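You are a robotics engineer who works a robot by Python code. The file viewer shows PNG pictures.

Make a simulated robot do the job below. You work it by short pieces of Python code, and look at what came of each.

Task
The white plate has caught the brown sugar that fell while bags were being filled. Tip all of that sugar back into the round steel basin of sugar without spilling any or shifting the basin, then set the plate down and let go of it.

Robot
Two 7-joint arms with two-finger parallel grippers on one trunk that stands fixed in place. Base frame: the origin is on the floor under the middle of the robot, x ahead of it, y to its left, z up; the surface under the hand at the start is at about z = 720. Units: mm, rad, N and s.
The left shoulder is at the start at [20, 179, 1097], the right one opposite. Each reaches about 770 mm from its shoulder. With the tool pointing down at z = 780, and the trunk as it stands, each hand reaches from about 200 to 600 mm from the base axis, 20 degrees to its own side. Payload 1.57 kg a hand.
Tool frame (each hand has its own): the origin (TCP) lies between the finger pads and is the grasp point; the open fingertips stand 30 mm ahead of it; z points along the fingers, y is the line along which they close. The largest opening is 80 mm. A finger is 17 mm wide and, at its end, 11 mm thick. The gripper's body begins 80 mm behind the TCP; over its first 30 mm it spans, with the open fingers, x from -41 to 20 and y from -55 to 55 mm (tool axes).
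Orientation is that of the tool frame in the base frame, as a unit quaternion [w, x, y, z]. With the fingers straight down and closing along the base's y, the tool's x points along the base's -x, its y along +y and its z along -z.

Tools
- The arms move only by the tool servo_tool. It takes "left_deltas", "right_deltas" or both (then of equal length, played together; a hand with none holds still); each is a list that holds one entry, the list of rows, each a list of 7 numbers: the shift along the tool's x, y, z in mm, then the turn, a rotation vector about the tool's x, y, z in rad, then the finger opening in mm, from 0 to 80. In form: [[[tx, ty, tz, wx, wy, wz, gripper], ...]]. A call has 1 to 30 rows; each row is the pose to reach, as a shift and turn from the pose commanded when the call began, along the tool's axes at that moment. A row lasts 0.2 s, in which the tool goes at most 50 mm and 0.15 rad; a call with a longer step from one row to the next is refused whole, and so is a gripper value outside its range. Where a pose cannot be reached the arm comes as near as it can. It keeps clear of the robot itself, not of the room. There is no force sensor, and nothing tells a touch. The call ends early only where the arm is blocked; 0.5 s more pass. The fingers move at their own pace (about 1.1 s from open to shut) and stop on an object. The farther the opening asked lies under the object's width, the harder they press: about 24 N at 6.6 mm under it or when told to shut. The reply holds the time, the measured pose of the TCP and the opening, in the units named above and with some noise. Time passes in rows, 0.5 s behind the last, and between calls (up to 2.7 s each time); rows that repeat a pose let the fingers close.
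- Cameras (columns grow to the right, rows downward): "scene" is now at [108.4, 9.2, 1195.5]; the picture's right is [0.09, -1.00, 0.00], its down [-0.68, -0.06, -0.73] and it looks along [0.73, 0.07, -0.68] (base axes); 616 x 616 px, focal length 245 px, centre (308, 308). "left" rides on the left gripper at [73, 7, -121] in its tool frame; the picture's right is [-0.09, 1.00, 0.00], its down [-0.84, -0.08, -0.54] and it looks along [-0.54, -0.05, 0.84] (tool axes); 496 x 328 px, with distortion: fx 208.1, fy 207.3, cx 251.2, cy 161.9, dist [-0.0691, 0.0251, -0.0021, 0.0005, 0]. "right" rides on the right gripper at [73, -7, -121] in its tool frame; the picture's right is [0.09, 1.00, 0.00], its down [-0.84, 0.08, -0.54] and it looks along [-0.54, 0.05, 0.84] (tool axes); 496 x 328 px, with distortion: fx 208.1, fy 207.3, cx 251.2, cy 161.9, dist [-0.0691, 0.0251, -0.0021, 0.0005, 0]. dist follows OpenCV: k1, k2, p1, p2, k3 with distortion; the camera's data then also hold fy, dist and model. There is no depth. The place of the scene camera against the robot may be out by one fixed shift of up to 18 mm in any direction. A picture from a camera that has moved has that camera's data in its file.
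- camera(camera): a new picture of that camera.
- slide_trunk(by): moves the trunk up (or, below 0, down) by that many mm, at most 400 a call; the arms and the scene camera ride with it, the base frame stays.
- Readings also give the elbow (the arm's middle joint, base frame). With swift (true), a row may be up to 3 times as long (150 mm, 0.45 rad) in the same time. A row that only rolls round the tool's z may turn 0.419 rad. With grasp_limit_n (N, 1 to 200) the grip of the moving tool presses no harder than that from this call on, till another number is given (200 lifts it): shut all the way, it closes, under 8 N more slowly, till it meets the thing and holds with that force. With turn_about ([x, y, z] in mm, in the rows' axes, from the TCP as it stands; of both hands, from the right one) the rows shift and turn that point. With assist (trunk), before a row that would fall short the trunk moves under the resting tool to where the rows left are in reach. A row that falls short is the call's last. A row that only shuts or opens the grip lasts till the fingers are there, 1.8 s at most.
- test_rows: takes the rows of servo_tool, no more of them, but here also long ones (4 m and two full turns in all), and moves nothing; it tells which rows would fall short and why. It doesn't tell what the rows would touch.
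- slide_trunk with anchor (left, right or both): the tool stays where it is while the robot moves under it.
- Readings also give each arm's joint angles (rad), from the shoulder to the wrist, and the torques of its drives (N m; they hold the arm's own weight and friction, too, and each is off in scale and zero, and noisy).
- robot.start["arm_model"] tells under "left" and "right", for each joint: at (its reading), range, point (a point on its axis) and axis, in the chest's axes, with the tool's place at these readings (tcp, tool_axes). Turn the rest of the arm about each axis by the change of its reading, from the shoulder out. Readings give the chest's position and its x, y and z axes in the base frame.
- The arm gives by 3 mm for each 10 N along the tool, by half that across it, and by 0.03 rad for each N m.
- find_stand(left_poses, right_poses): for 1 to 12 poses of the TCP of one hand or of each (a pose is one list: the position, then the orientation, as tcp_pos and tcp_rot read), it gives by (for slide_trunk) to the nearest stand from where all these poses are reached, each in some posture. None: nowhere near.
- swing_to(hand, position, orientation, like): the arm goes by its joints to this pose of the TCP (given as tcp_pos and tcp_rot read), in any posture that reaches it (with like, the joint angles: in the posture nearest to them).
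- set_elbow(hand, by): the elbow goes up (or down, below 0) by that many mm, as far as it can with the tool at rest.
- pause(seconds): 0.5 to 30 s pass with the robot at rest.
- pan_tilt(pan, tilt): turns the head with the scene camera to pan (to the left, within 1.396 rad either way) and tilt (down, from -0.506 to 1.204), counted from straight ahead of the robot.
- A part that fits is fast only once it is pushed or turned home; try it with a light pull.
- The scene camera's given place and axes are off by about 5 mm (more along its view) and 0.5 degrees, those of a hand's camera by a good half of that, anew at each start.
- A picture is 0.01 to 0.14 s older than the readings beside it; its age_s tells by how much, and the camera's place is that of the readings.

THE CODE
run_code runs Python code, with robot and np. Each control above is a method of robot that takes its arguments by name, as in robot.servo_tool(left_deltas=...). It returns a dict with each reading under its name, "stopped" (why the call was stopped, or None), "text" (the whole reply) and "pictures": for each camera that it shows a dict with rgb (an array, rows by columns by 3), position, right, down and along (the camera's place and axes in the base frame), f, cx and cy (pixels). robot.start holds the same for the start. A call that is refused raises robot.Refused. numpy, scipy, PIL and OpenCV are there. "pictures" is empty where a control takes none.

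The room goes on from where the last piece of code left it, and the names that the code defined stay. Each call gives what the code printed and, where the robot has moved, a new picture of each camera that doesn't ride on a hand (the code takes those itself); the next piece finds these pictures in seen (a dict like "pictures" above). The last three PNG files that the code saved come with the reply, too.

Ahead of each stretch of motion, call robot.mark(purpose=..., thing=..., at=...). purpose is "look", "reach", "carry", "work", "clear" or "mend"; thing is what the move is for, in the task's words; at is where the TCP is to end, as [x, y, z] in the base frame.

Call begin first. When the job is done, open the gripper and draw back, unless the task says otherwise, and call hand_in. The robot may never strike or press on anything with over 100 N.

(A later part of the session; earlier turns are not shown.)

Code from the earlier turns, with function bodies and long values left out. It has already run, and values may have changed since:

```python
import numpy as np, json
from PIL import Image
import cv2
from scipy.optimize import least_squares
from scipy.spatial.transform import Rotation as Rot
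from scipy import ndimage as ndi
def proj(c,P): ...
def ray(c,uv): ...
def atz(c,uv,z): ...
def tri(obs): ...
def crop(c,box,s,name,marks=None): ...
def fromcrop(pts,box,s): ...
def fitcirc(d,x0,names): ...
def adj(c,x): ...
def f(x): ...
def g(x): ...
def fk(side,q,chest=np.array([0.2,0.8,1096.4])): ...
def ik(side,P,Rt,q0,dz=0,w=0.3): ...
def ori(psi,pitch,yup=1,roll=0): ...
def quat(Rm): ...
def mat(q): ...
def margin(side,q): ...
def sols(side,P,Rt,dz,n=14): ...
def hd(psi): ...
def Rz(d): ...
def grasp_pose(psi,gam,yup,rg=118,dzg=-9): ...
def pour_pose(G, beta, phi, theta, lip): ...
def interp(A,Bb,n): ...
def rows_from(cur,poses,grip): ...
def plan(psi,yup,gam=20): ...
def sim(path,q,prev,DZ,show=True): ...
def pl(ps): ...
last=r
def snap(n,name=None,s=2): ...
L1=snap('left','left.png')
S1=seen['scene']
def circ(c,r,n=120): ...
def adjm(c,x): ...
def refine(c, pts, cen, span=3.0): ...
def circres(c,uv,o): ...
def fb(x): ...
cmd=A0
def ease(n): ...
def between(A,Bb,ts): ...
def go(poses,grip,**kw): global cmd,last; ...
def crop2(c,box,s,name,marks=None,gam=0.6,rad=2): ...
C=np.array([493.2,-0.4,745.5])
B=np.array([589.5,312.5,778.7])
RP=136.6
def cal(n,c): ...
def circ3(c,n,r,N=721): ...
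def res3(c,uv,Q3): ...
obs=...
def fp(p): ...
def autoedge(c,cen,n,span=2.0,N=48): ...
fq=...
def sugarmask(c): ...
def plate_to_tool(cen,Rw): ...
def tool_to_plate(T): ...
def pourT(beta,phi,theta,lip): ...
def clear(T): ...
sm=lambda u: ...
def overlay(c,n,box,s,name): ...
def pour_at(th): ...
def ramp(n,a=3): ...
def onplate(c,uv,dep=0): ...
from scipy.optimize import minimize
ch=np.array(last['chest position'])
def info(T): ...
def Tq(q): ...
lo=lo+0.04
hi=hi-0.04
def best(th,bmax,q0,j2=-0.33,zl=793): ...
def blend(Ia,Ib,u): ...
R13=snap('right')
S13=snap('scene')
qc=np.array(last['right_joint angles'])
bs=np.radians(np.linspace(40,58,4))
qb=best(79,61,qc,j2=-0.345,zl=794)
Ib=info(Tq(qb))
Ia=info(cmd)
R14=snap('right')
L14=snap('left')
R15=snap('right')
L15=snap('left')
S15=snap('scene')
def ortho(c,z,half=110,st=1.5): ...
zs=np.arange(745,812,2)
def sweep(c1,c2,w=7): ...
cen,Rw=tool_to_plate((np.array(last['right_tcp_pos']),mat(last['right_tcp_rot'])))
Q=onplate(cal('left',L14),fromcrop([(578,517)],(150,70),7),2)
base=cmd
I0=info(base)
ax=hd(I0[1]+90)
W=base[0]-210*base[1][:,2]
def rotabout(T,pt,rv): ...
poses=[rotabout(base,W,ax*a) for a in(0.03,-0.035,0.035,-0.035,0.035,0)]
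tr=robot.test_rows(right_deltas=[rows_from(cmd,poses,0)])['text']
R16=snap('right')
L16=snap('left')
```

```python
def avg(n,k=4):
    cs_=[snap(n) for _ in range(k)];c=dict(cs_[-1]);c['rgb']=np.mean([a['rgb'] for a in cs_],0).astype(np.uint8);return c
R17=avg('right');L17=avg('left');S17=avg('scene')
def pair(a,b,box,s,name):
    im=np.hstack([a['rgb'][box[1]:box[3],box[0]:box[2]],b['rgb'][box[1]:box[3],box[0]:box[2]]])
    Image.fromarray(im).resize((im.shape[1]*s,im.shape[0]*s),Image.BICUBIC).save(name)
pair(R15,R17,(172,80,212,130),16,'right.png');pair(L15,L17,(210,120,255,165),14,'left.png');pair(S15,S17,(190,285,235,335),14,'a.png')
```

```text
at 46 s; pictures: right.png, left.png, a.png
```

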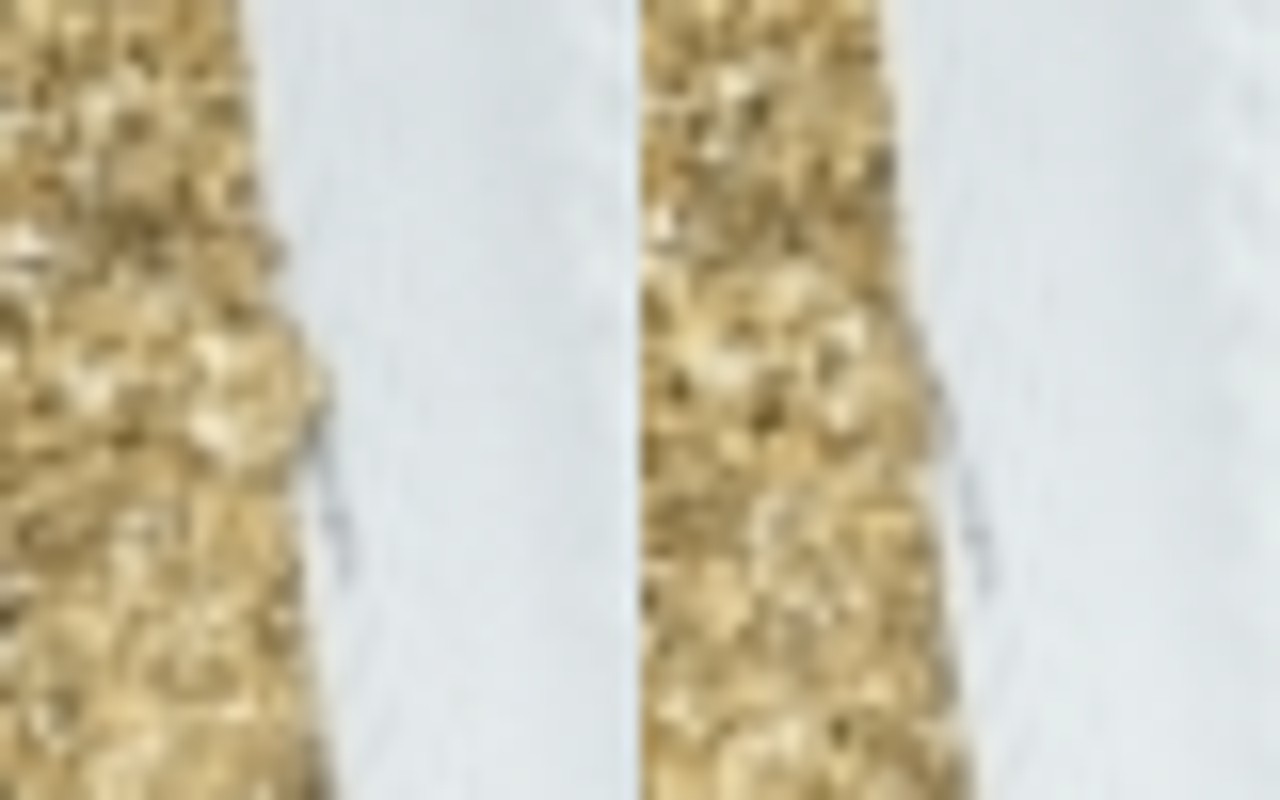

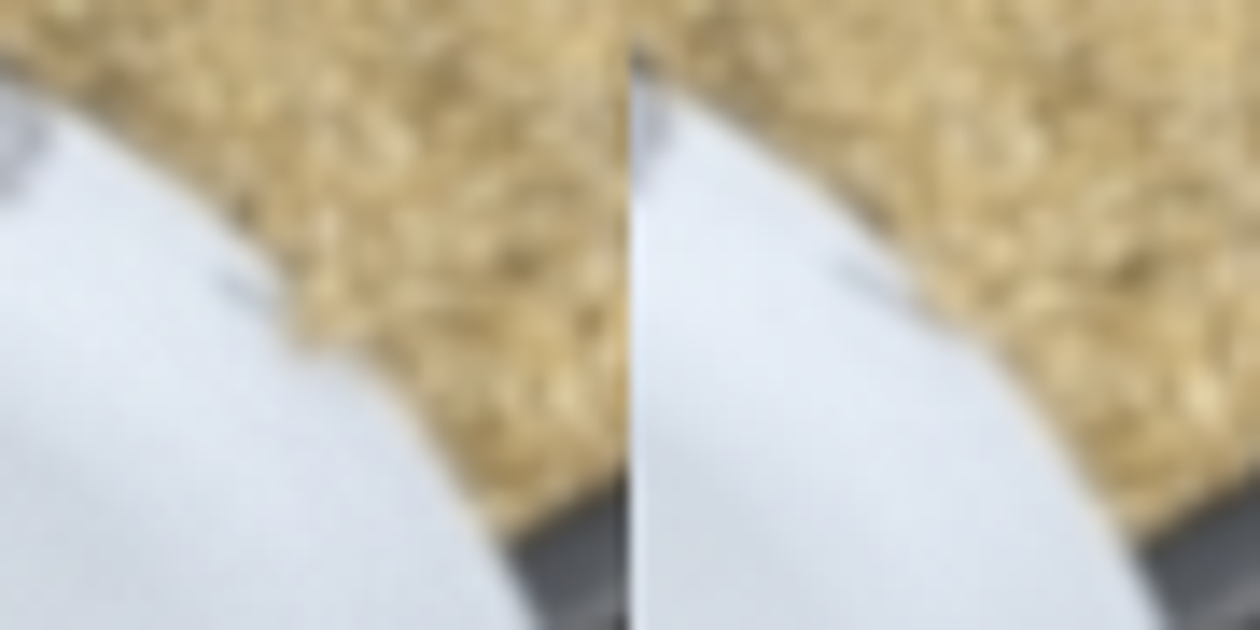

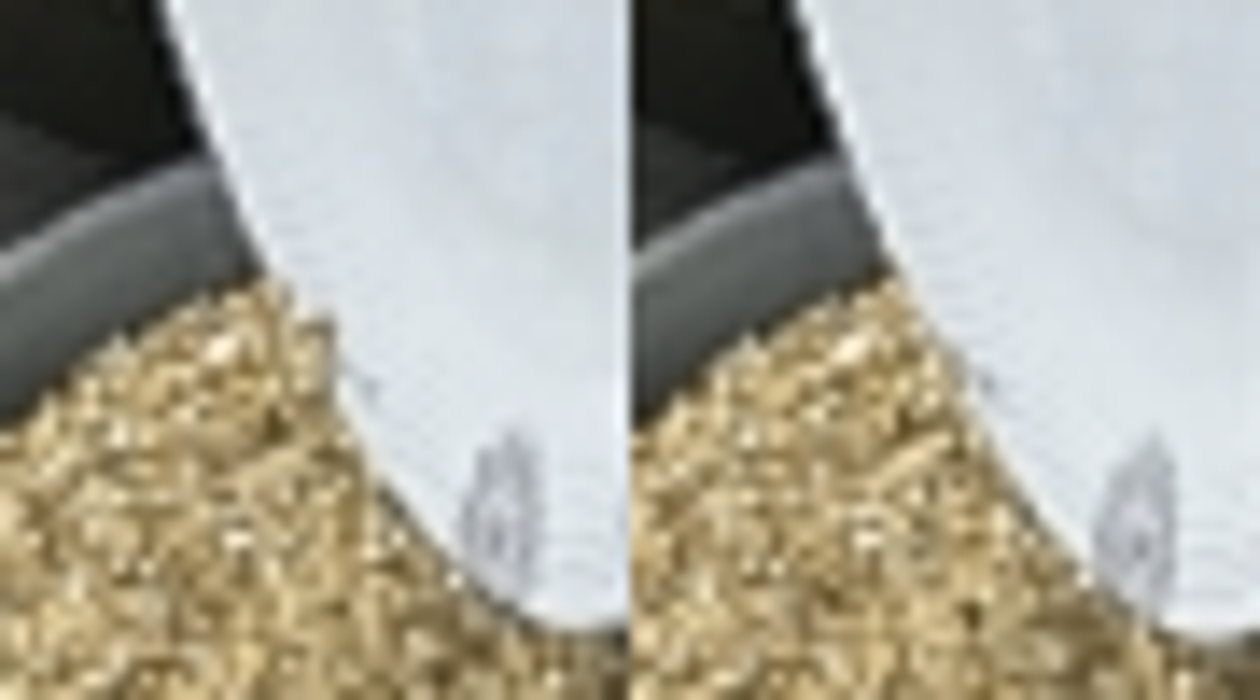

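```python
box=(195,295,230,330)
def sub(c): return c['rgb'][box[1]:box[3],box[0]:box[2]].astype(float)
def aligned(c,ref):
    a=c['rgb'].astype(np.float32);g=lambda v:v['rgb'][312:348,178:214].astype(np.float32).mean(2)
    w=np.eye(2,3,dtype=np.float32);_,w=cv2.findTransformECC(g(ref),g(c),w,cv2.MOTION_TRANSLATION,(3,100,1e-6),None,1)
    a=cv2.warpAffine(a,w,(616,616),flags=cv2.INTER_CUBIC|cv2.WARP_INVERSE_MAP);a*=g(ref).mean()/g(c).mean();print(w[:,2]);return {'rgb':np.clip(a,0,255)}
ims=[sub(aligned(c,S17)) for c in(S13,S15,S17)]
top=np.hstack(ims);bot=np.hstack([np.abs(ims[1]-ims[2])*3,np.abs(ims[1]-ims[0])*3,np.abs(ims[2]-ims[0])*3])
im=np.clip(np.vstack([top,bot]),0,255).astype(np.uint8)
Image.fromarray(im).resize((im.shape[1]*13,im.shape[0]*13),Image.NEAREST).save('a.png')
im=np.hstack([c['rgb'][85:125,172:202] for c in(R13,R14,R15,R16,R17)])
Image.fromarray(im).resize((im.shape[1]*10,im.shape[0]*10),Image.BICUBIC).save('right.png')
```

```text
[ 0.062 -0.013]
[ 0.046 -0.028]
[0. 0.]
at 46 s; pictures: a.png, right.png
```

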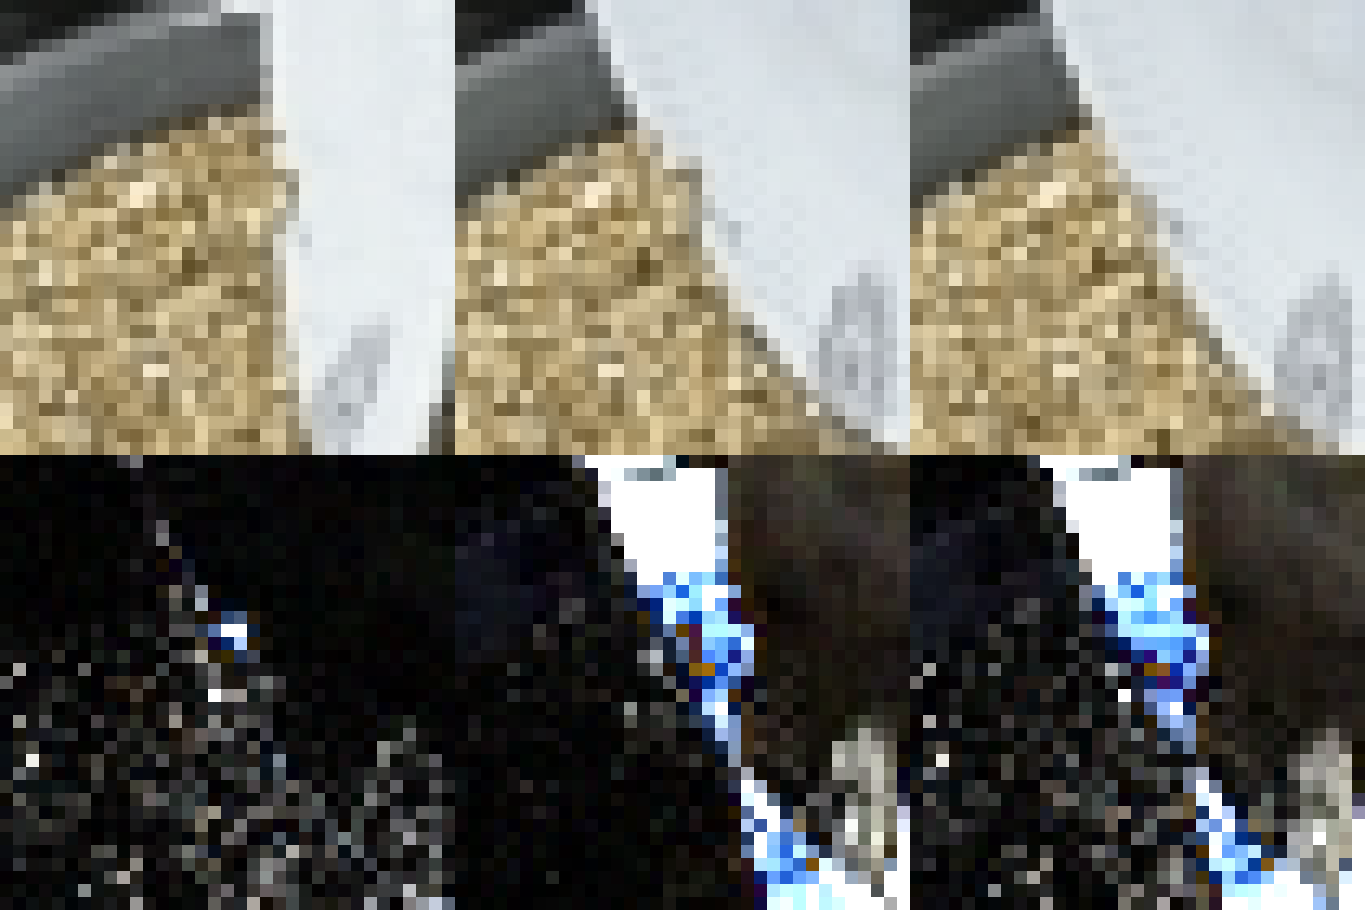

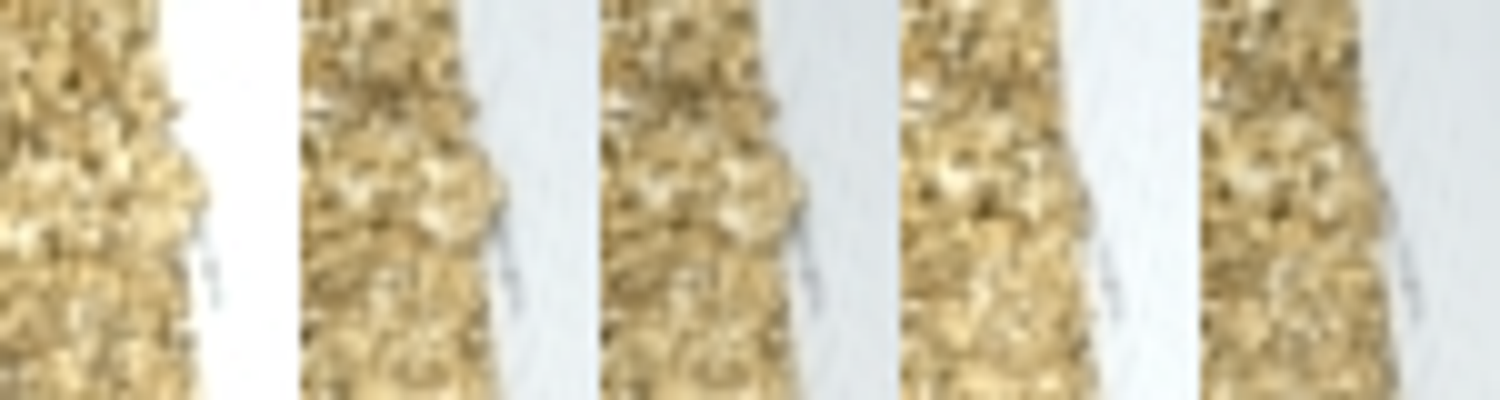

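```python
Ia=info(cmd);lipE=C+hd(52)*RP+[0,0,10]
N=28;back=[]
for t in np.arange(1,N+1)/N:
    ut=sm(t/0.82);uy=sm(t/0.85);ul=sm((t-0.08)/0.82)
    th=Ia[0]*(1-ut);beta=Ia[2]+(52-Ia[2])*uy;phi=Ia[1]+(52-Ia[1])*uy
    lip=Ia[3]+(lipE-Ia[3])*ul
    lip[2]=Ia[3][2]+24*sm(t/0.4)+(lipE[2]-Ia[3][2]-24)*sm((t-0.55)/0.45)
    back.append(pourT(beta,phi,th,lip))
prev=cmd
for T in back:
    print(T[0].round(),np.round(clear(T)),round(np.linalg.norm(T[0]-prev[0])),round(np.linalg.norm(Rot.from_matrix(prev[1].T@T[1]).as_rotvec()),3));prev=T
print(robot.test_rows(right_deltas=[rows_from(cmd,back,0)])['text'])
q=sim(back[1::2],np.array(last['right_joint angles']),cmd,97)
```

```text
[ 553.  206. 1025.] [ 37. 794.] 1 0.009
[ 555.  203. 1026.] [ 38. 795.] 3 0.026
[ 557.  198. 1026.] [ 40. 797.] 6 0.043
[ 559.  189. 1026.] [ 41. 800.] 10 0.059
[ 562.  176. 1026.] [ 42. 803.] 13 0.074
[ 563.  159. 1023.] [ 43. 806.] 17 0.088
[ 563.  139. 1019.] [ 44. 809.] 20 0.1
[ 560.  117. 1012.] [ 44. 811.] 24 0.109
[ 554.   93. 1003.] [ 44. 813.] 27 0.117
[545.  68. 991.] [ 42. 815.] 29 0.123
[532.  44. 975.] [ 40. 815.] 31 0.126
[517.  22. 958.] [ 38. 815.] 32 0.127
[499.   3. 939.] [ 36. 815.] 32 0.126
[481. -13. 920.] [ 35. 814.] 31 0.122
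[462. -25. 901.] [ 37. 813.] 29 0.117
[445. -34. 882.] [ 41. 808.] 27 0.109
[429. -40. 862.] [ 46. 802.] 26 0.1
[416. -43. 843.] [ 49. 795.] 24 0.089
[405. -45. 824.] [ 53. 786.] 22 0.076
[396. -46. 807.] [ 56. 777.] 19 0.062
[390. -47. 792.] [ 59. 768.] 16 0.047
[386. -49. 780.] [ 63. 759.] 13 0.031
[383. -50. 771.] [ 66. 751.] 10 0.015
[383. -52. 764.] [ 69. 744.] 7 0.003
[383. -54. 758.] [ 71. 738.] 6 0.0
[383. -54. 753.] [ 73. 734.] 5 0.0
[383. -54. 750.] [ 73. 731.] 3 0.0
[383. -54. 749.] [ 74. 730.] 1 0.0
every row is in reach
[ 555.  203. 1026.] [ 1.75 -0.34 -1.95  0.76  1.57 -0.95 -2.46] 0.0 [ 283.  -57. 1231.  443.  159. 1198.]
[ 559.  189. 1026.] [ 1.75 -0.3  -1.93  0.77  1.61 -0.96 -2.43] 0.0 [ 288.  -69. 1232.  454.  143. 1202.]
[ 563.  159. 1023.] [ 1.76 -0.17 -1.91  0.89  1.63 -0.94 -2.31] 0.0 [ 299. -102. 1236.  466.  108. 1203.]
[ 560.  117. 1012.] [ 1.76  0.01 -1.92  1.1   1.62 -0.87 -2.1 ] 0.0 [ 308. -157. 1240.  470.   55. 1192.]
[545.  68. 991.] [ 1.76  0.24 -1.96  1.38  1.53 -0.73 -1.81] 0.0 [ 306. -222. 1237.  455.   -9. 1165.]
[517.  22. 958.] [ 1.7   0.47 -2.    1.66  1.21 -0.59 -1.38] 0.0 [ 291. -288. 1216.  420.  -70. 1120.]
[481. -13. 920.] [ 1.44  0.7  -1.86  1.88  0.7  -0.61 -0.94] 0.0 [ 257. -346. 1155.  368. -116. 1064.]
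[445. -34. 882.] [ 1.07  0.84 -1.67  2.01  0.21 -0.64 -0.61] 0.0 [ 209. -376. 1088.  311. -140. 1005.]
[416. -43. 843.] [ 0.71  0.85 -1.49  2.01 -0.25 -0.65 -0.33] 0.0 [ 161. -380. 1034.  263. -145.  946.]
[396. -46. 807.] [ 0.45  0.8  -1.37  1.92 -0.63 -0.65 -0.08] 0.0 [ 123. -368.  995.  229. -141.  895.]
[386. -49. 780.] [ 0.32  0.74 -1.31  1.82 -0.87 -0.65  0.09] 0.0 [ 101. -355.  974.  211. -136.  859.]
[383. -52. 764.] [ 0.29  0.71 -1.3   1.76 -0.96 -0.64  0.17] 0.0 [  94. -349.  967.  207. -138.  841.]
[383. -54. 753.] [ 0.27  0.7  -1.29  1.71 -1.01 -0.62  0.21] 0.0 [  93. -345.  963.  207. -139.  831.]
[383. -54. 749.] [ 0.27  0.69 -1.29  1.7  -1.03 -0.62  0.23] 0.0 [  92. -343.  962.  207. -139.  827.]
at 46 s; pictures: scene
```

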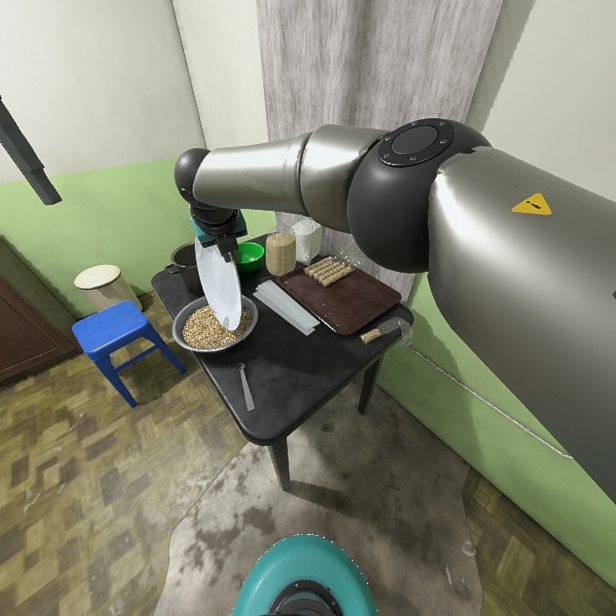

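```python
robot.mark(purpose='carry',thing='white plate',at=[float(v) for v in back[-1][0]])
r=go(back,0)
R18=snap('right');L18=snap('left');S18=snap('scene')
overlay(R18,'right',(170,0,330,240),4,'right.png')
overlay(S18,'scene',(160,280,420,440),5,'a.png')
Hm2=(np.array(last['right_tcp_pos']),mat(last['right_tcp_rot']))
cen,Rw=tool_to_plate(Hm2);print('predicted',cen,Rw[:,2])
p=np.r_[cen,0,0,0]
for it in range(3):
    n_=Rot.from_rotvec(p[3:]).as_matrix()[:,2]
    ob2=[(cal('scene',S18),autoedge(cal('scene',S18),p[:3],n_)),(cal('left',L18),autoedge(cal('left',L18),p[:3],n_)),(cal('right',R18),refine(R18,obs[2][1],None,1.5))]
    oq=least_squares(fq,p[:5],x_scale=[1,1,1,.01,.01],loss='cauchy',f_scale=0.4);p[:5]=oq.x
print('fit',p[:3],np.degrees(p[3:]),np.median(np.abs(oq.fun)))
```

```text
t 52.6 stopped None pos [382.7 -54.4 748.8] err [-0.1 -0.8 -0.7] roterr(tool) [ 0.002 -0.001  0.007] gap 5.4
q [0.339, 0.7, -1.388, 1.696, -1.026, -0.663, 0.284] tau [9.23, 2.38, 4.29, 6.39, -1.51, -0.57, 0.09] elbow [107.7, -347.6, 968.3] chest [0.8, 0.0, 1193.8]
predicted [493.196  -1.409 755.081] [ 0.001 -0.007  1.   ]
fit [492.253   1.241 755.154] [0.687 0.178 0.   ] 0.130545745704948
at 53 s; pictures: scene, right.png, a.png
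```

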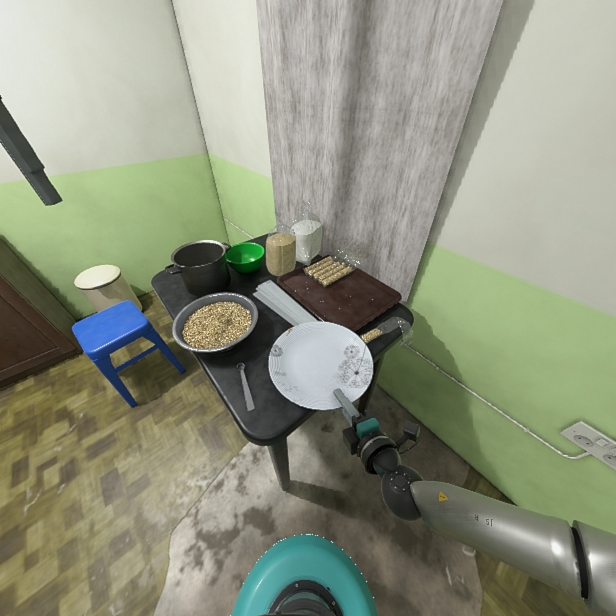

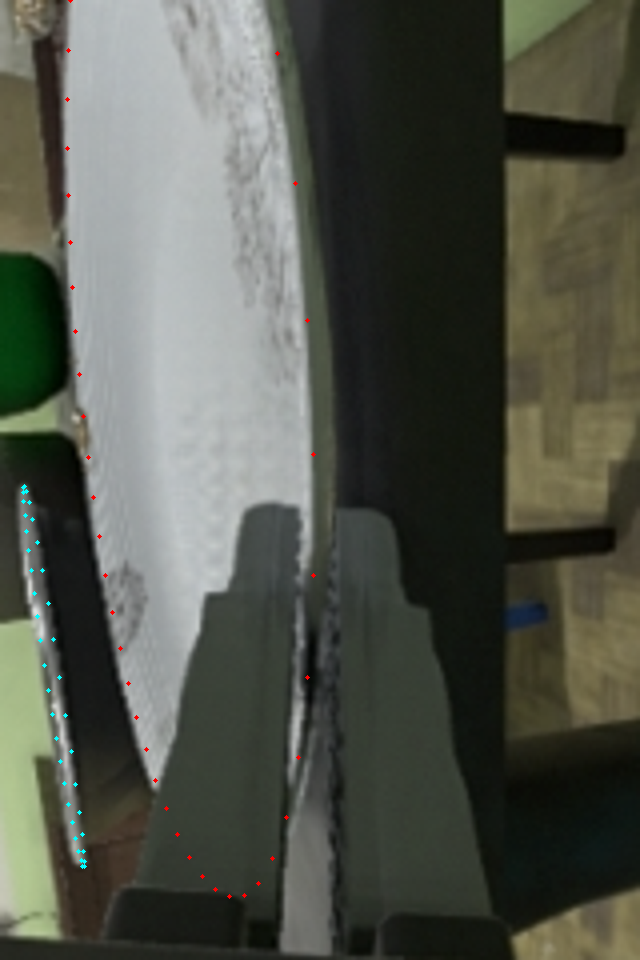

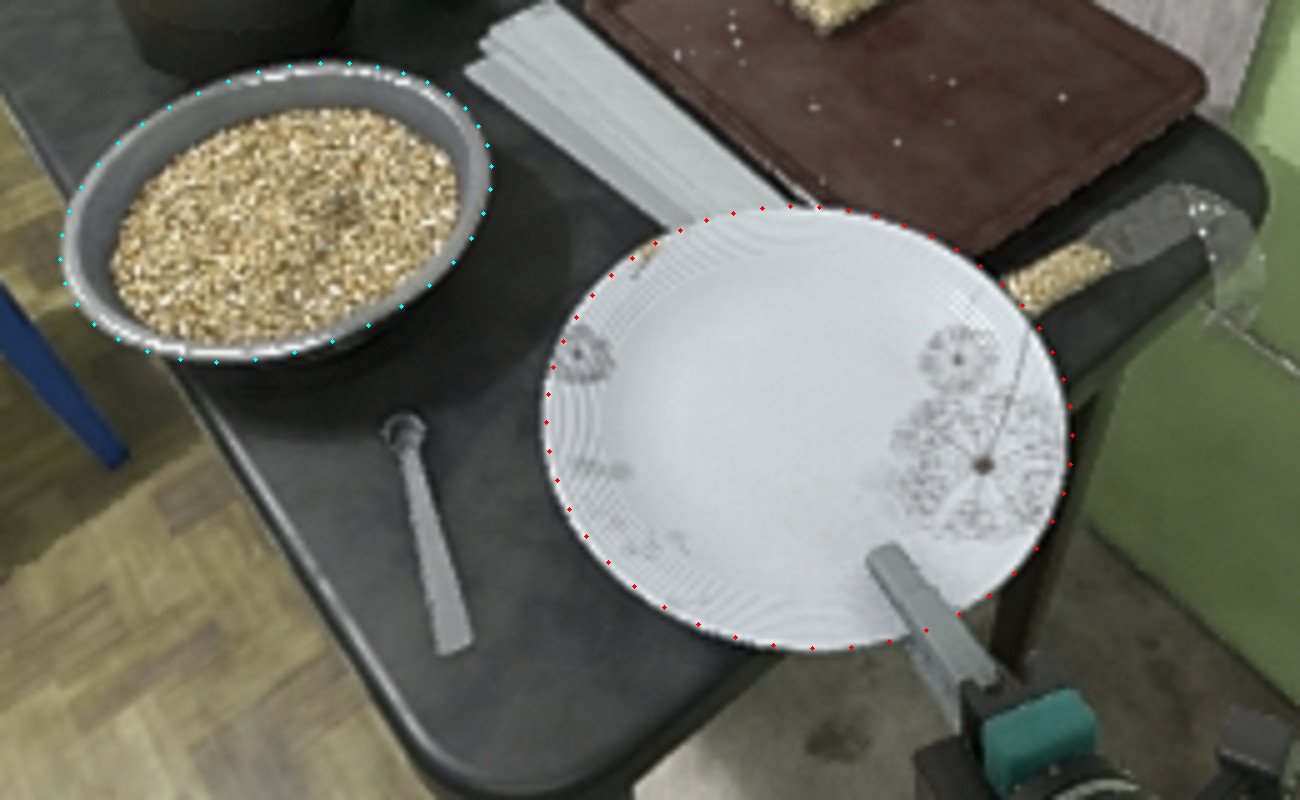

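```python
R19=avg('right');L19=avg('left');S19=avg('scene')
crop(R19,(172,85,212,130),20,'right.png');crop(S19,(272,315,312,350),24,'a.png');crop(L19,(140,105,185,150),20,'left.png')
```

```text
at 53 s; pictures: right.png, a.png, left.png
```

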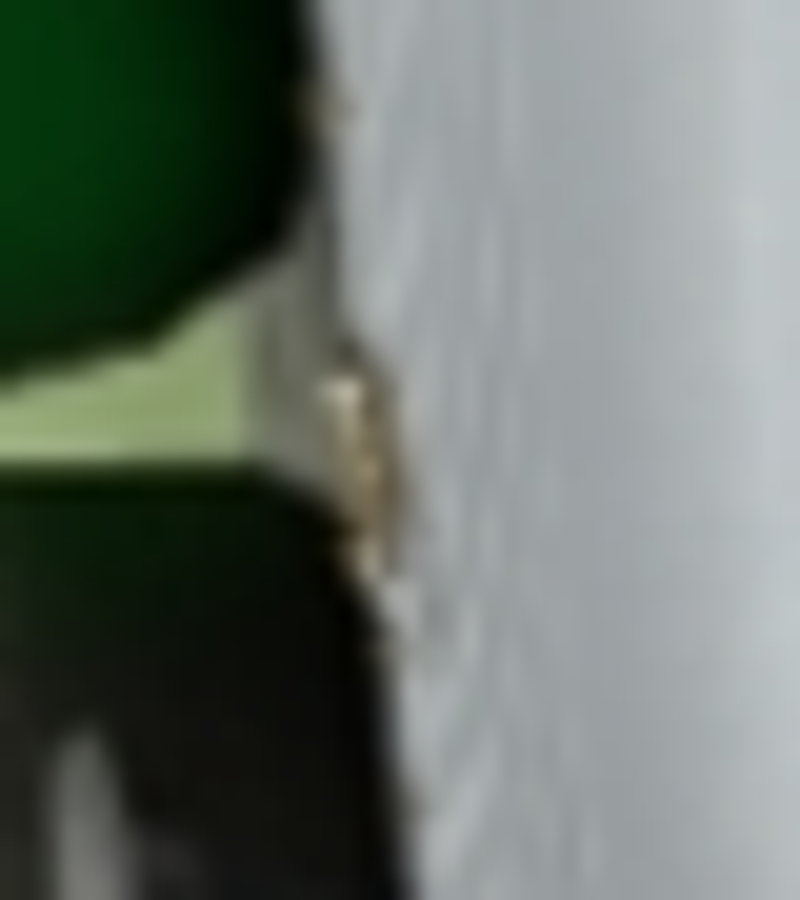

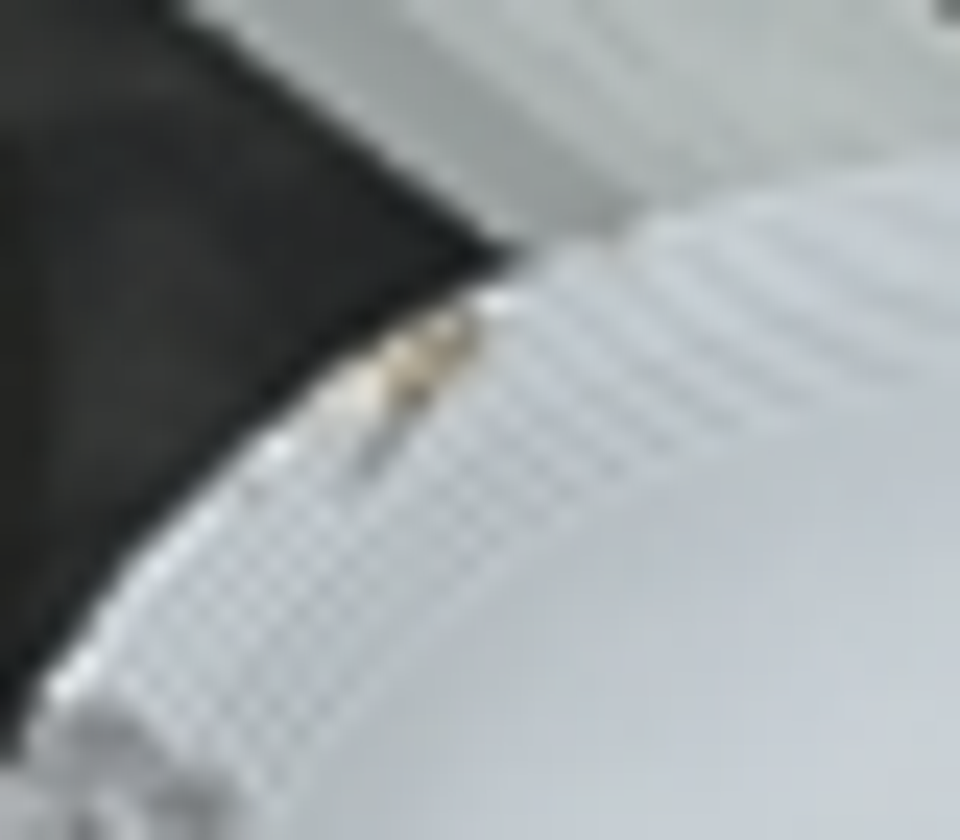

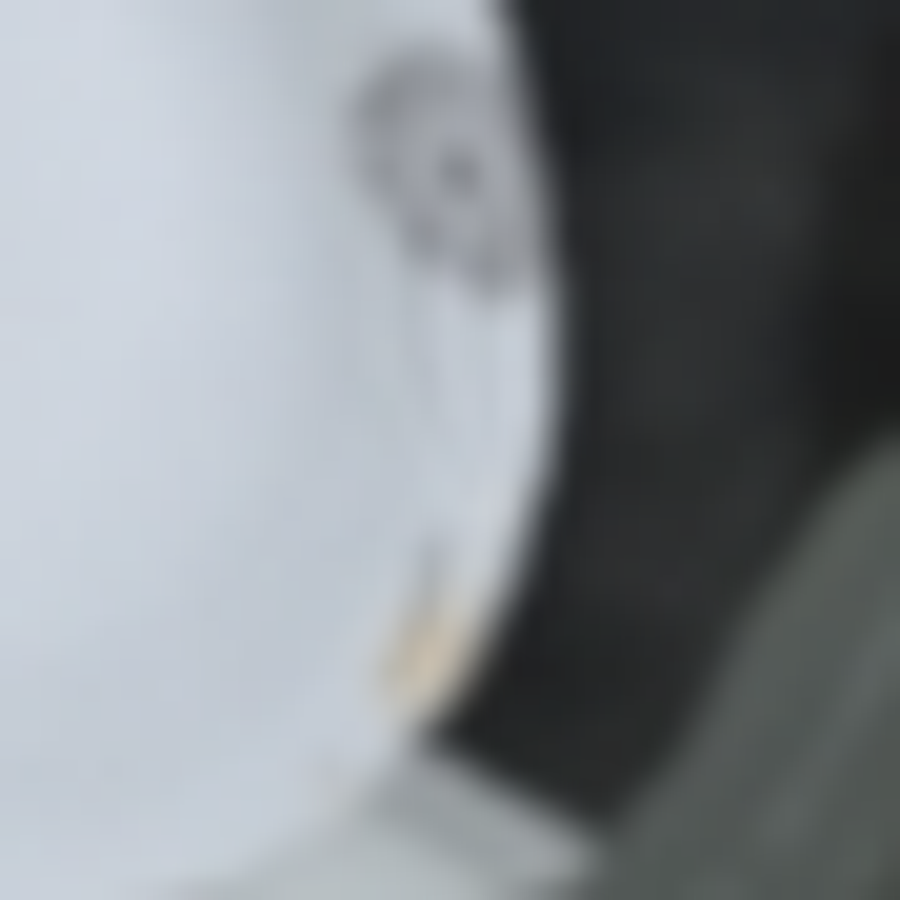

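```python
bs=np.radians(np.linspace(36,48,3));RIM=np.c_[RP*np.cos(bs),RP*np.sin(bs),0*bs]
q79=np.array([1.758,-0.353,-1.96,0.761,1.564,-0.948,-2.473])
def best2(th,bmax,q0,j2=-0.34,zl=795):
    l=lo.copy();l[1]=j2;l[3]=0.6;l[6]=-2.85
    cons=[dict(type='eq',fun=lambda v:info(Tq(v[:7]))[0]-th),dict(type='eq',fun=lambda v:(info(Tq(v[:7]))[3][2]-zl)/10),
          dict(type='ineq',fun=lambda v:v[7]-info(Tq(v[:7]))[4]/100),dict(type='ineq',fun=lambda v:bmax-info(Tq(v[:7]))[2])]
    s_=minimize(lambda v:v[7]+0.15*np.sum((v[:7]-q0)**2),np.r_[q0,1],bounds=list(zip(l,hi))+[(0,3)],constraints=cons,method='SLSQP',options=dict(maxiter=200))
    return s_.x[:7]
res={}
for th in(85,90,95,100):
    for bm in(57,61,65):
        q=best2(th,bm,q79);T=Tq(q);I=info(T);res[th,bm]=q
        cen,Rw=tool_to_plate(T);pin=cen+Rw@RIM[1]-B
        print(th,bm,q.round(2),np.round(I[:3]),(I[3]-B).round(),'pinch',pin.round(),'along n',round(pin@hd(I[1])),np.round(clear(T)))
cl=cal('left',L1)
potpts=np.array([(500,412),(555,375),(612,412),(555,455)])/2
for z in(840,860):print(atz(cl,potpts,z).round())
print('handle',tri([(cl,np.array([594,368])/2),(cal('scene',S1),np.array([172,271.]))]))
```

```text
85 57 [ 1.7  -0.34 -1.78  0.71  1.46 -1.01 -2.85] [ 85. 148.  57.] [-24. -33.  16.] pinch [-4. -3. 21.] along n 2 [ 33. 795.]
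85 61 [ 1.8  -0.34 -1.97  0.87  1.52 -0.95 -2.53] [ 85. 140.  59.] [-26. -31.  16.] pinch [ 0.  0. 23.] along n 0 [ 33. 795.]
85 65 [ 1.8  -0.34 -1.97  0.87  1.52 -0.95 -2.53] [ 85. 140.  59.] [-26. -31.  16.] pinch [ 0.  0. 23.] along n 0 [ 33. 795.]
90 57 [ 1.72 -0.34 -1.83  0.79  1.43 -0.96 -2.85] [ 90. 153.  57.] [-18. -30.  16.] pinch [-2.  1. 21.] along n 2 [ 35. 795.]
90 61 [ 1.82 -0.34 -1.98  0.92  1.46 -0.92 -2.57] [ 90. 146.  59.] [-22. -33.  16.] pinch [ 0.  0. 22.] along n 0 [ 33. 795.]
90 65 [ 1.82 -0.34 -1.98  0.92  1.46 -0.92 -2.57] [ 90. 146.  59.] [-22. -33.  16.] pinch [ 0.  0. 22.] along n 0 [ 33. 795.]
95 57 [ 1.8  -0.34 -1.96  0.93  1.41 -0.9  -2.72] [ 95. 155.  57.] [-15. -32.  16.] pinch [ 0.  0. 21.] along n 0 [ 36. 795.]
95 61 [ 1.83 -0.34 -1.99  0.98  1.39 -0.9  -2.61] [ 95. 152.  58.] [-17. -34.  16.] pinch [ 0.  0. 22.] along n 0 [ 35. 795.]
95 65 [ 1.83 -0.34 -1.99  0.98  1.39 -0.9  -2.61] [ 95. 152.  58.] [-17. -34.  16.] pinch [ 0.  0. 22.] along n 0 [ 35. 795.]
100 57 [ 1.84 -0.34 -2.    1.04  1.32 -0.87 -2.65] [100. 159.  56.] [-11. -32.  16.] pinch [ 0.  0. 20.] along n 0 [ 37. 796.]
100 61 [ 1.84 -0.34 -2.    1.04  1.32 -0.87 -2.65] [100. 159.  56.] [-11. -32.  16.] pinch [ 0.  0. 20.] along n 0 [ 37. 796.]
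100 65 [ 1.84 -0.34 -2.    1.04  1.32 -0.87 -2.65] [100. 159.  56.] [-11. -32.  16.] pinch [ 0.  0. 20.] along n 0 [ 37. 796.]
[[816. 350. 840.]
 [745. 440. 840.]
 [834. 533. 840.]
 [932. 437. 840.]]
[[796. 351. 860.]
 [729. 438. 860.]
 [813. 527. 860.]
 [907. 436. 860.]]
handle (array([737.089, 500.334, 838.599]), [array([ 0.2, -0.4]), array([ 0.2, -0.3])])
at 53 s; pictures: none, as the robot has not moved
```

```python
for th in(106,112,120):
    q=best2(th,57,res[100,57],j2=-0.31,zl=797);T=Tq(q);I=info(T);res[th]=q
    cen,Rw=tool_to_plate(T);pin=cen+Rw@RIM[1]-B
    print(th,q.round(2),np.round(I[:3]),(I[3]-B).round(),'pinch',pin.round(),np.round(clear(T)),T[0].round(),fk('right',q,ch)[2][[3,5]].round())
POT=np.array([822,438.])
def potclear(T):
    cen,Rw=tool_to_plate(T);Q=circ3(cen,Rw[:,2],RP,90);return np.hypot(np.maximum(np.hypot(*(Q[:,:2]-POT).T)-100,0),np.maximum(Q[:,2]-860,0)).min()
Ie=info(Tq(res[112]));Ie=(Ie[0],Ie[1]%360,Ie[2],Ie[3])
lip0=C+hd(52)*RP+[0,0,10]
# key poses (theta, phi, beta, lip), from the table to past upright
keys=[(0,52,52,lip0),(4,56,52,lip0+[0,25,42]),(16,68,53,np.array([577,195,822.])),(38,84,55,np.array([575,262,815.])),(62,106,58,np.array([568,280,803.])),(85,140,58,np.array([565,280,798.])),(100,159,56,np.array([575,279,797.])),Ie]
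from scipy.interpolate import PchipInterpolator
KV=np.array([np.r_[k[0],k[1],k[2],k[3]] for k in keys]);KT=[pourT(k[2],k[1],k[0],k[3]) for k in keys]
ks=np.r_[0,np.cumsum([np.hypot(np.linalg.norm(a[0]-b[0]),280*np.linalg.norm(Rot.from_matrix(a[1].T@b[1]).as_rotvec())) for a,b in zip(KT,KT[1:])])];ks/=ks[-1]
spl=PchipInterpolator(ks,KV)
def along(u): v=spl(u);return pourT(v[2],v[1],v[0],v[3:])
fwd=[along(u) for u in ramp(30,4)]
prev=cmd
for T in fwd:
    cen,Rw=tool_to_plate(T)
    print(T[0].round(),round(info(T)[0]),np.round(clear(T)),round(potclear(T)),'pinch r',round(np.hypot(*(cen+Rw@RIM[1]-B)[:2])),round(np.linalg.norm(T[0]-prev[0])),round(np.linalg.norm(Rot.from_matrix(prev[1].T@T[1]).as_rotvec()),3));prev=T
print(robot.test_rows(right_deltas=[rows_from(cmd,fwd,0)])['text'])
q=sim(fwd[1::2],np.array(last['right_joint angles']),cmd,97)
```

```text
106 [ 1.85 -0.31 -2.02  1.14  1.22 -0.82 -2.71] [106. 169.  54.] [ -4. -27.  18.] pinch [ 0.  0. 21.] [ 41. 798.] [ 513.  241. 1034.] [[ 283.  -66. 1257.]
 [ 375.  176. 1179.]]
112 [ 1.86 -0.31 -2.03  1.21  1.11 -0.8  -2.77] [112. 179.  49.] [  1. -16.  18.] pinch [ 1.  0. 19.] [ 47. 799.] [ 501.  250. 1030.] [[ 283.  -66. 1258.]
 [ 360.  177. 1169.]]
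120 [ 1.86 -0.31 -2.06  1.34  0.91 -0.81 -2.82] [ 120. -165.   39.] [-1.  7. 18.] pinch [ 1.  0. 18.] [ 50. 799.] [ 477.  261. 1022.] [[ 283.  -66. 1258.]
 [ 332.  176. 1149.]]
[384. -52. 757.] 0 [ 70. 736.] 309 pinch r 219 8 0.009
[386. -50. 772.] 1 [ 64. 748.] 305 pinch r 213 15 0.02
[390. -46. 793.] 3 [ 57. 765.] 298 pinch r 204 22 0.034
[397. -40. 815.] 5 [ 50. 779.] 288 pinch r 191 24 0.053
[408. -29. 840.] 8 [ 43. 794.] 272 pinch r 171 30 0.083
[422. -17. 865.] 12 [ 39. 805.] 253 pinch r 149 31 0.094
[436.  -4. 885.] 16 [ 38. 812.] 236 pinch r 129 28 0.095
[450.  11. 902.] 21 [ 37. 816.] 220 pinch r 111 26 0.094
[462.  29. 919.] 25 [ 37. 816.] 203 pinch r 93 28 0.096
[475.  48. 936.] 30 [ 41. 815.] 187 pinch r 77 28 0.099
[487.  65. 951.] 35 [ 45. 813.] 173 pinch r 64 27 0.102
[500.  79. 966.] 40 [ 45. 811.] 161 pinch r 56 24 0.105
[511.  95. 979.] 45 [ 44. 809.] 149 pinch r 49 23 0.11
[520. 111. 991.] 50 [ 43. 806.] 135 pinch r 42 22 0.114
[ 528.  128. 1001.] 55 [ 41. 804.] 121 pinch r 36 21 0.118
[ 535.  143. 1009.] 60 [ 39. 802.] 108 pinch r 31 19 0.12
[ 542.  157. 1017.] 65 [ 38. 800.] 96 pinch r 26 17 0.123
[ 547.  169. 1023.] 69 [ 37. 800.] 86 pinch r 22 15 0.127
[ 550.  181. 1028.] 73 [ 36. 799.] 79 pinch r 17 13 0.131
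[ 551.  193. 1032.] 77 [ 36. 798.] 77 pinch r 12 12 0.133
[ 548.  204. 1035.] 81 [ 35. 798.] 79 pinch r 7 12 0.133
[ 543.  214. 1037.] 86 [ 35. 798.] 86 pinch r 4 12 0.132
[ 535.  223. 1038.] 90 [ 36. 798.] 96 pinch r 3 12 0.132
[ 527.  230. 1038.] 95 [ 36. 798.] 107 pinch r 3 11 0.132
[ 520.  234. 1037.] 100 [ 37. 798.] 119 pinch r 4 9 0.133
[ 512.  238. 1035.] 104 [ 39. 798.] 132 pinch r 4 8 0.133
[ 507.  243. 1034.] 107 [ 41. 798.] 140 pinch r 3 7 0.107
[ 504.  247. 1032.] 110 [ 44. 798.] 145 pinch r 2 5 0.081
[ 502.  249. 1031.] 111 [ 46. 798.] 147 pinch r 0 3 0.054
[ 501.  250. 1030.] 112 [ 47. 799.] 148 pinch r 1 1 0.027
every row is in reach
[386. -50. 772.] [ 0.39  0.74 -1.41  1.8  -0.88 -0.68  0.15] 0.0 [ 114. -355.  979.  213. -137.  853.]
[397. -40. 815.] [ 0.56  0.8  -1.48  1.96 -0.56 -0.72 -0.09] 0.0 [ 142. -368. 1006.  232. -133.  906.]
[422. -17. 865.] [ 0.9   0.79 -1.61  2.05 -0.08 -0.76 -0.4 ] 0.0 [ 196. -365. 1052.  276. -118.  977.]
[450.  11. 902.] [ 1.2   0.68 -1.7   1.99  0.35 -0.8  -0.65] 0.0 [ 246. -340. 1101.  321.  -89. 1035.]
[475.  48. 936.] [ 1.42  0.5  -1.75  1.85  0.73 -0.87 -0.89] 0.0 [ 286. -294. 1149.  361.  -41. 1089.]
[500.  79. 966.] [ 1.57  0.31 -1.76  1.64  1.05 -0.93 -1.2 ] 0.0 [ 306. -243. 1187.  397.    6. 1134.]
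[520. 111. 991.] [ 1.64  0.12 -1.76  1.39  1.24 -1.02 -1.51] 0.0 [ 312. -187. 1209.  423.   56. 1169.]
[ 535.  143. 1009.] [ 1.68 -0.07 -1.75  1.13  1.34 -1.1  -1.83] 0.0 [ 308. -132. 1219.  437.  103. 1191.]
[ 547.  169. 1023.] [ 1.69 -0.22 -1.74  0.89  1.39 -1.13 -2.17] 0.0 [ 297.  -89. 1221.  446.  136. 1205.]
[ 551.  193. 1032.] [ 1.69 -0.32 -1.75  0.74  1.39 -1.11 -2.47] 0.0 [ 286.  -61. 1220.  444.  158. 1210.]
[ 543.  214. 1037.] [ 1.71 -0.34 -1.78  0.8   1.35 -1.06 -2.62] 0.0 [ 284.  -56. 1224.  426.  173. 1207.]
[ 527.  230. 1038.] [ 1.74 -0.32 -1.84  0.96  1.26 -1.01 -2.67] 0.0 [ 285.  -61. 1232.  399.  182. 1197.]
[ 512.  238. 1035.] [ 1.78 -0.28 -1.9   1.14  1.14 -0.93 -2.71] 0.0 [ 289.  -73. 1241.  375.  176. 1182.]
[ 504.  247. 1032.] [ 1.79 -0.28 -1.94  1.2   1.08 -0.88 -2.78] 0.0 [ 288.  -73. 1244.  364.  176. 1172.]
[ 501.  250. 1030.] [ 1.8  -0.28 -1.96  1.22  1.05 -0.86 -2.81] 0.0 [ 288.  -74. 1245.  360.  175. 1168.]
at 53 s; pictures: scene
```

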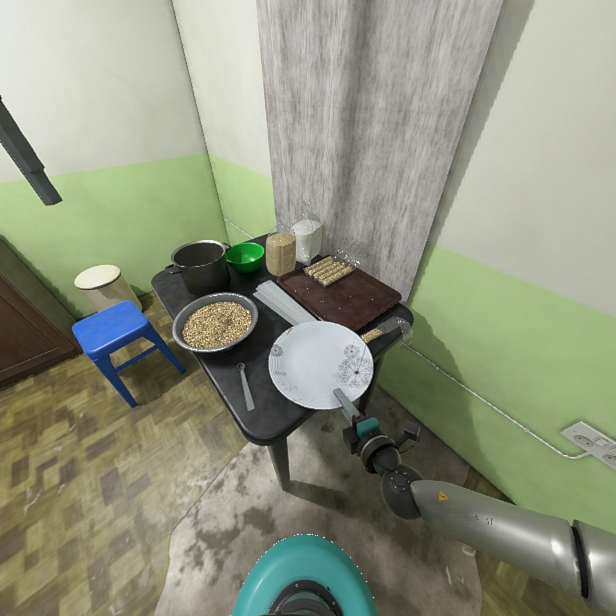

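```python
robot.mark(purpose='mend',thing='last grains of brown sugar on the white plate, into the steel basin',at=[float(v) for v in fwd[-1][0]])
r=go(fwd,0)
R20=snap('right');L20=snap('left');S20=snap('scene')
pair(R17,R20,(172,80,212,130),16,'right.png');overlay(S20,'scene',(150,230,290,360),8,'a.png');overlay(L20,'left',(120,60,300,200),6,'left.png')
```

```text
t 59.5 stopped None pos [ 499.4  250.2 1030.3] err [-1.8  0.2 -0.1] roterr(tool) [ 0.001  0.    -0.002] gap 5.3
q [1.829, -0.283, -1.97, 1.22, 1.079, -0.845, -2.808] tau [15.88, 3.64, 6.0, -3.42, -1.26, 0.48, 0.18] elbow [285.3, -73.2, 1245.6] chest [0.1, -0.0, 1186.9]
at 60 s; pictures: scene, right.png, a.png, left.png
```

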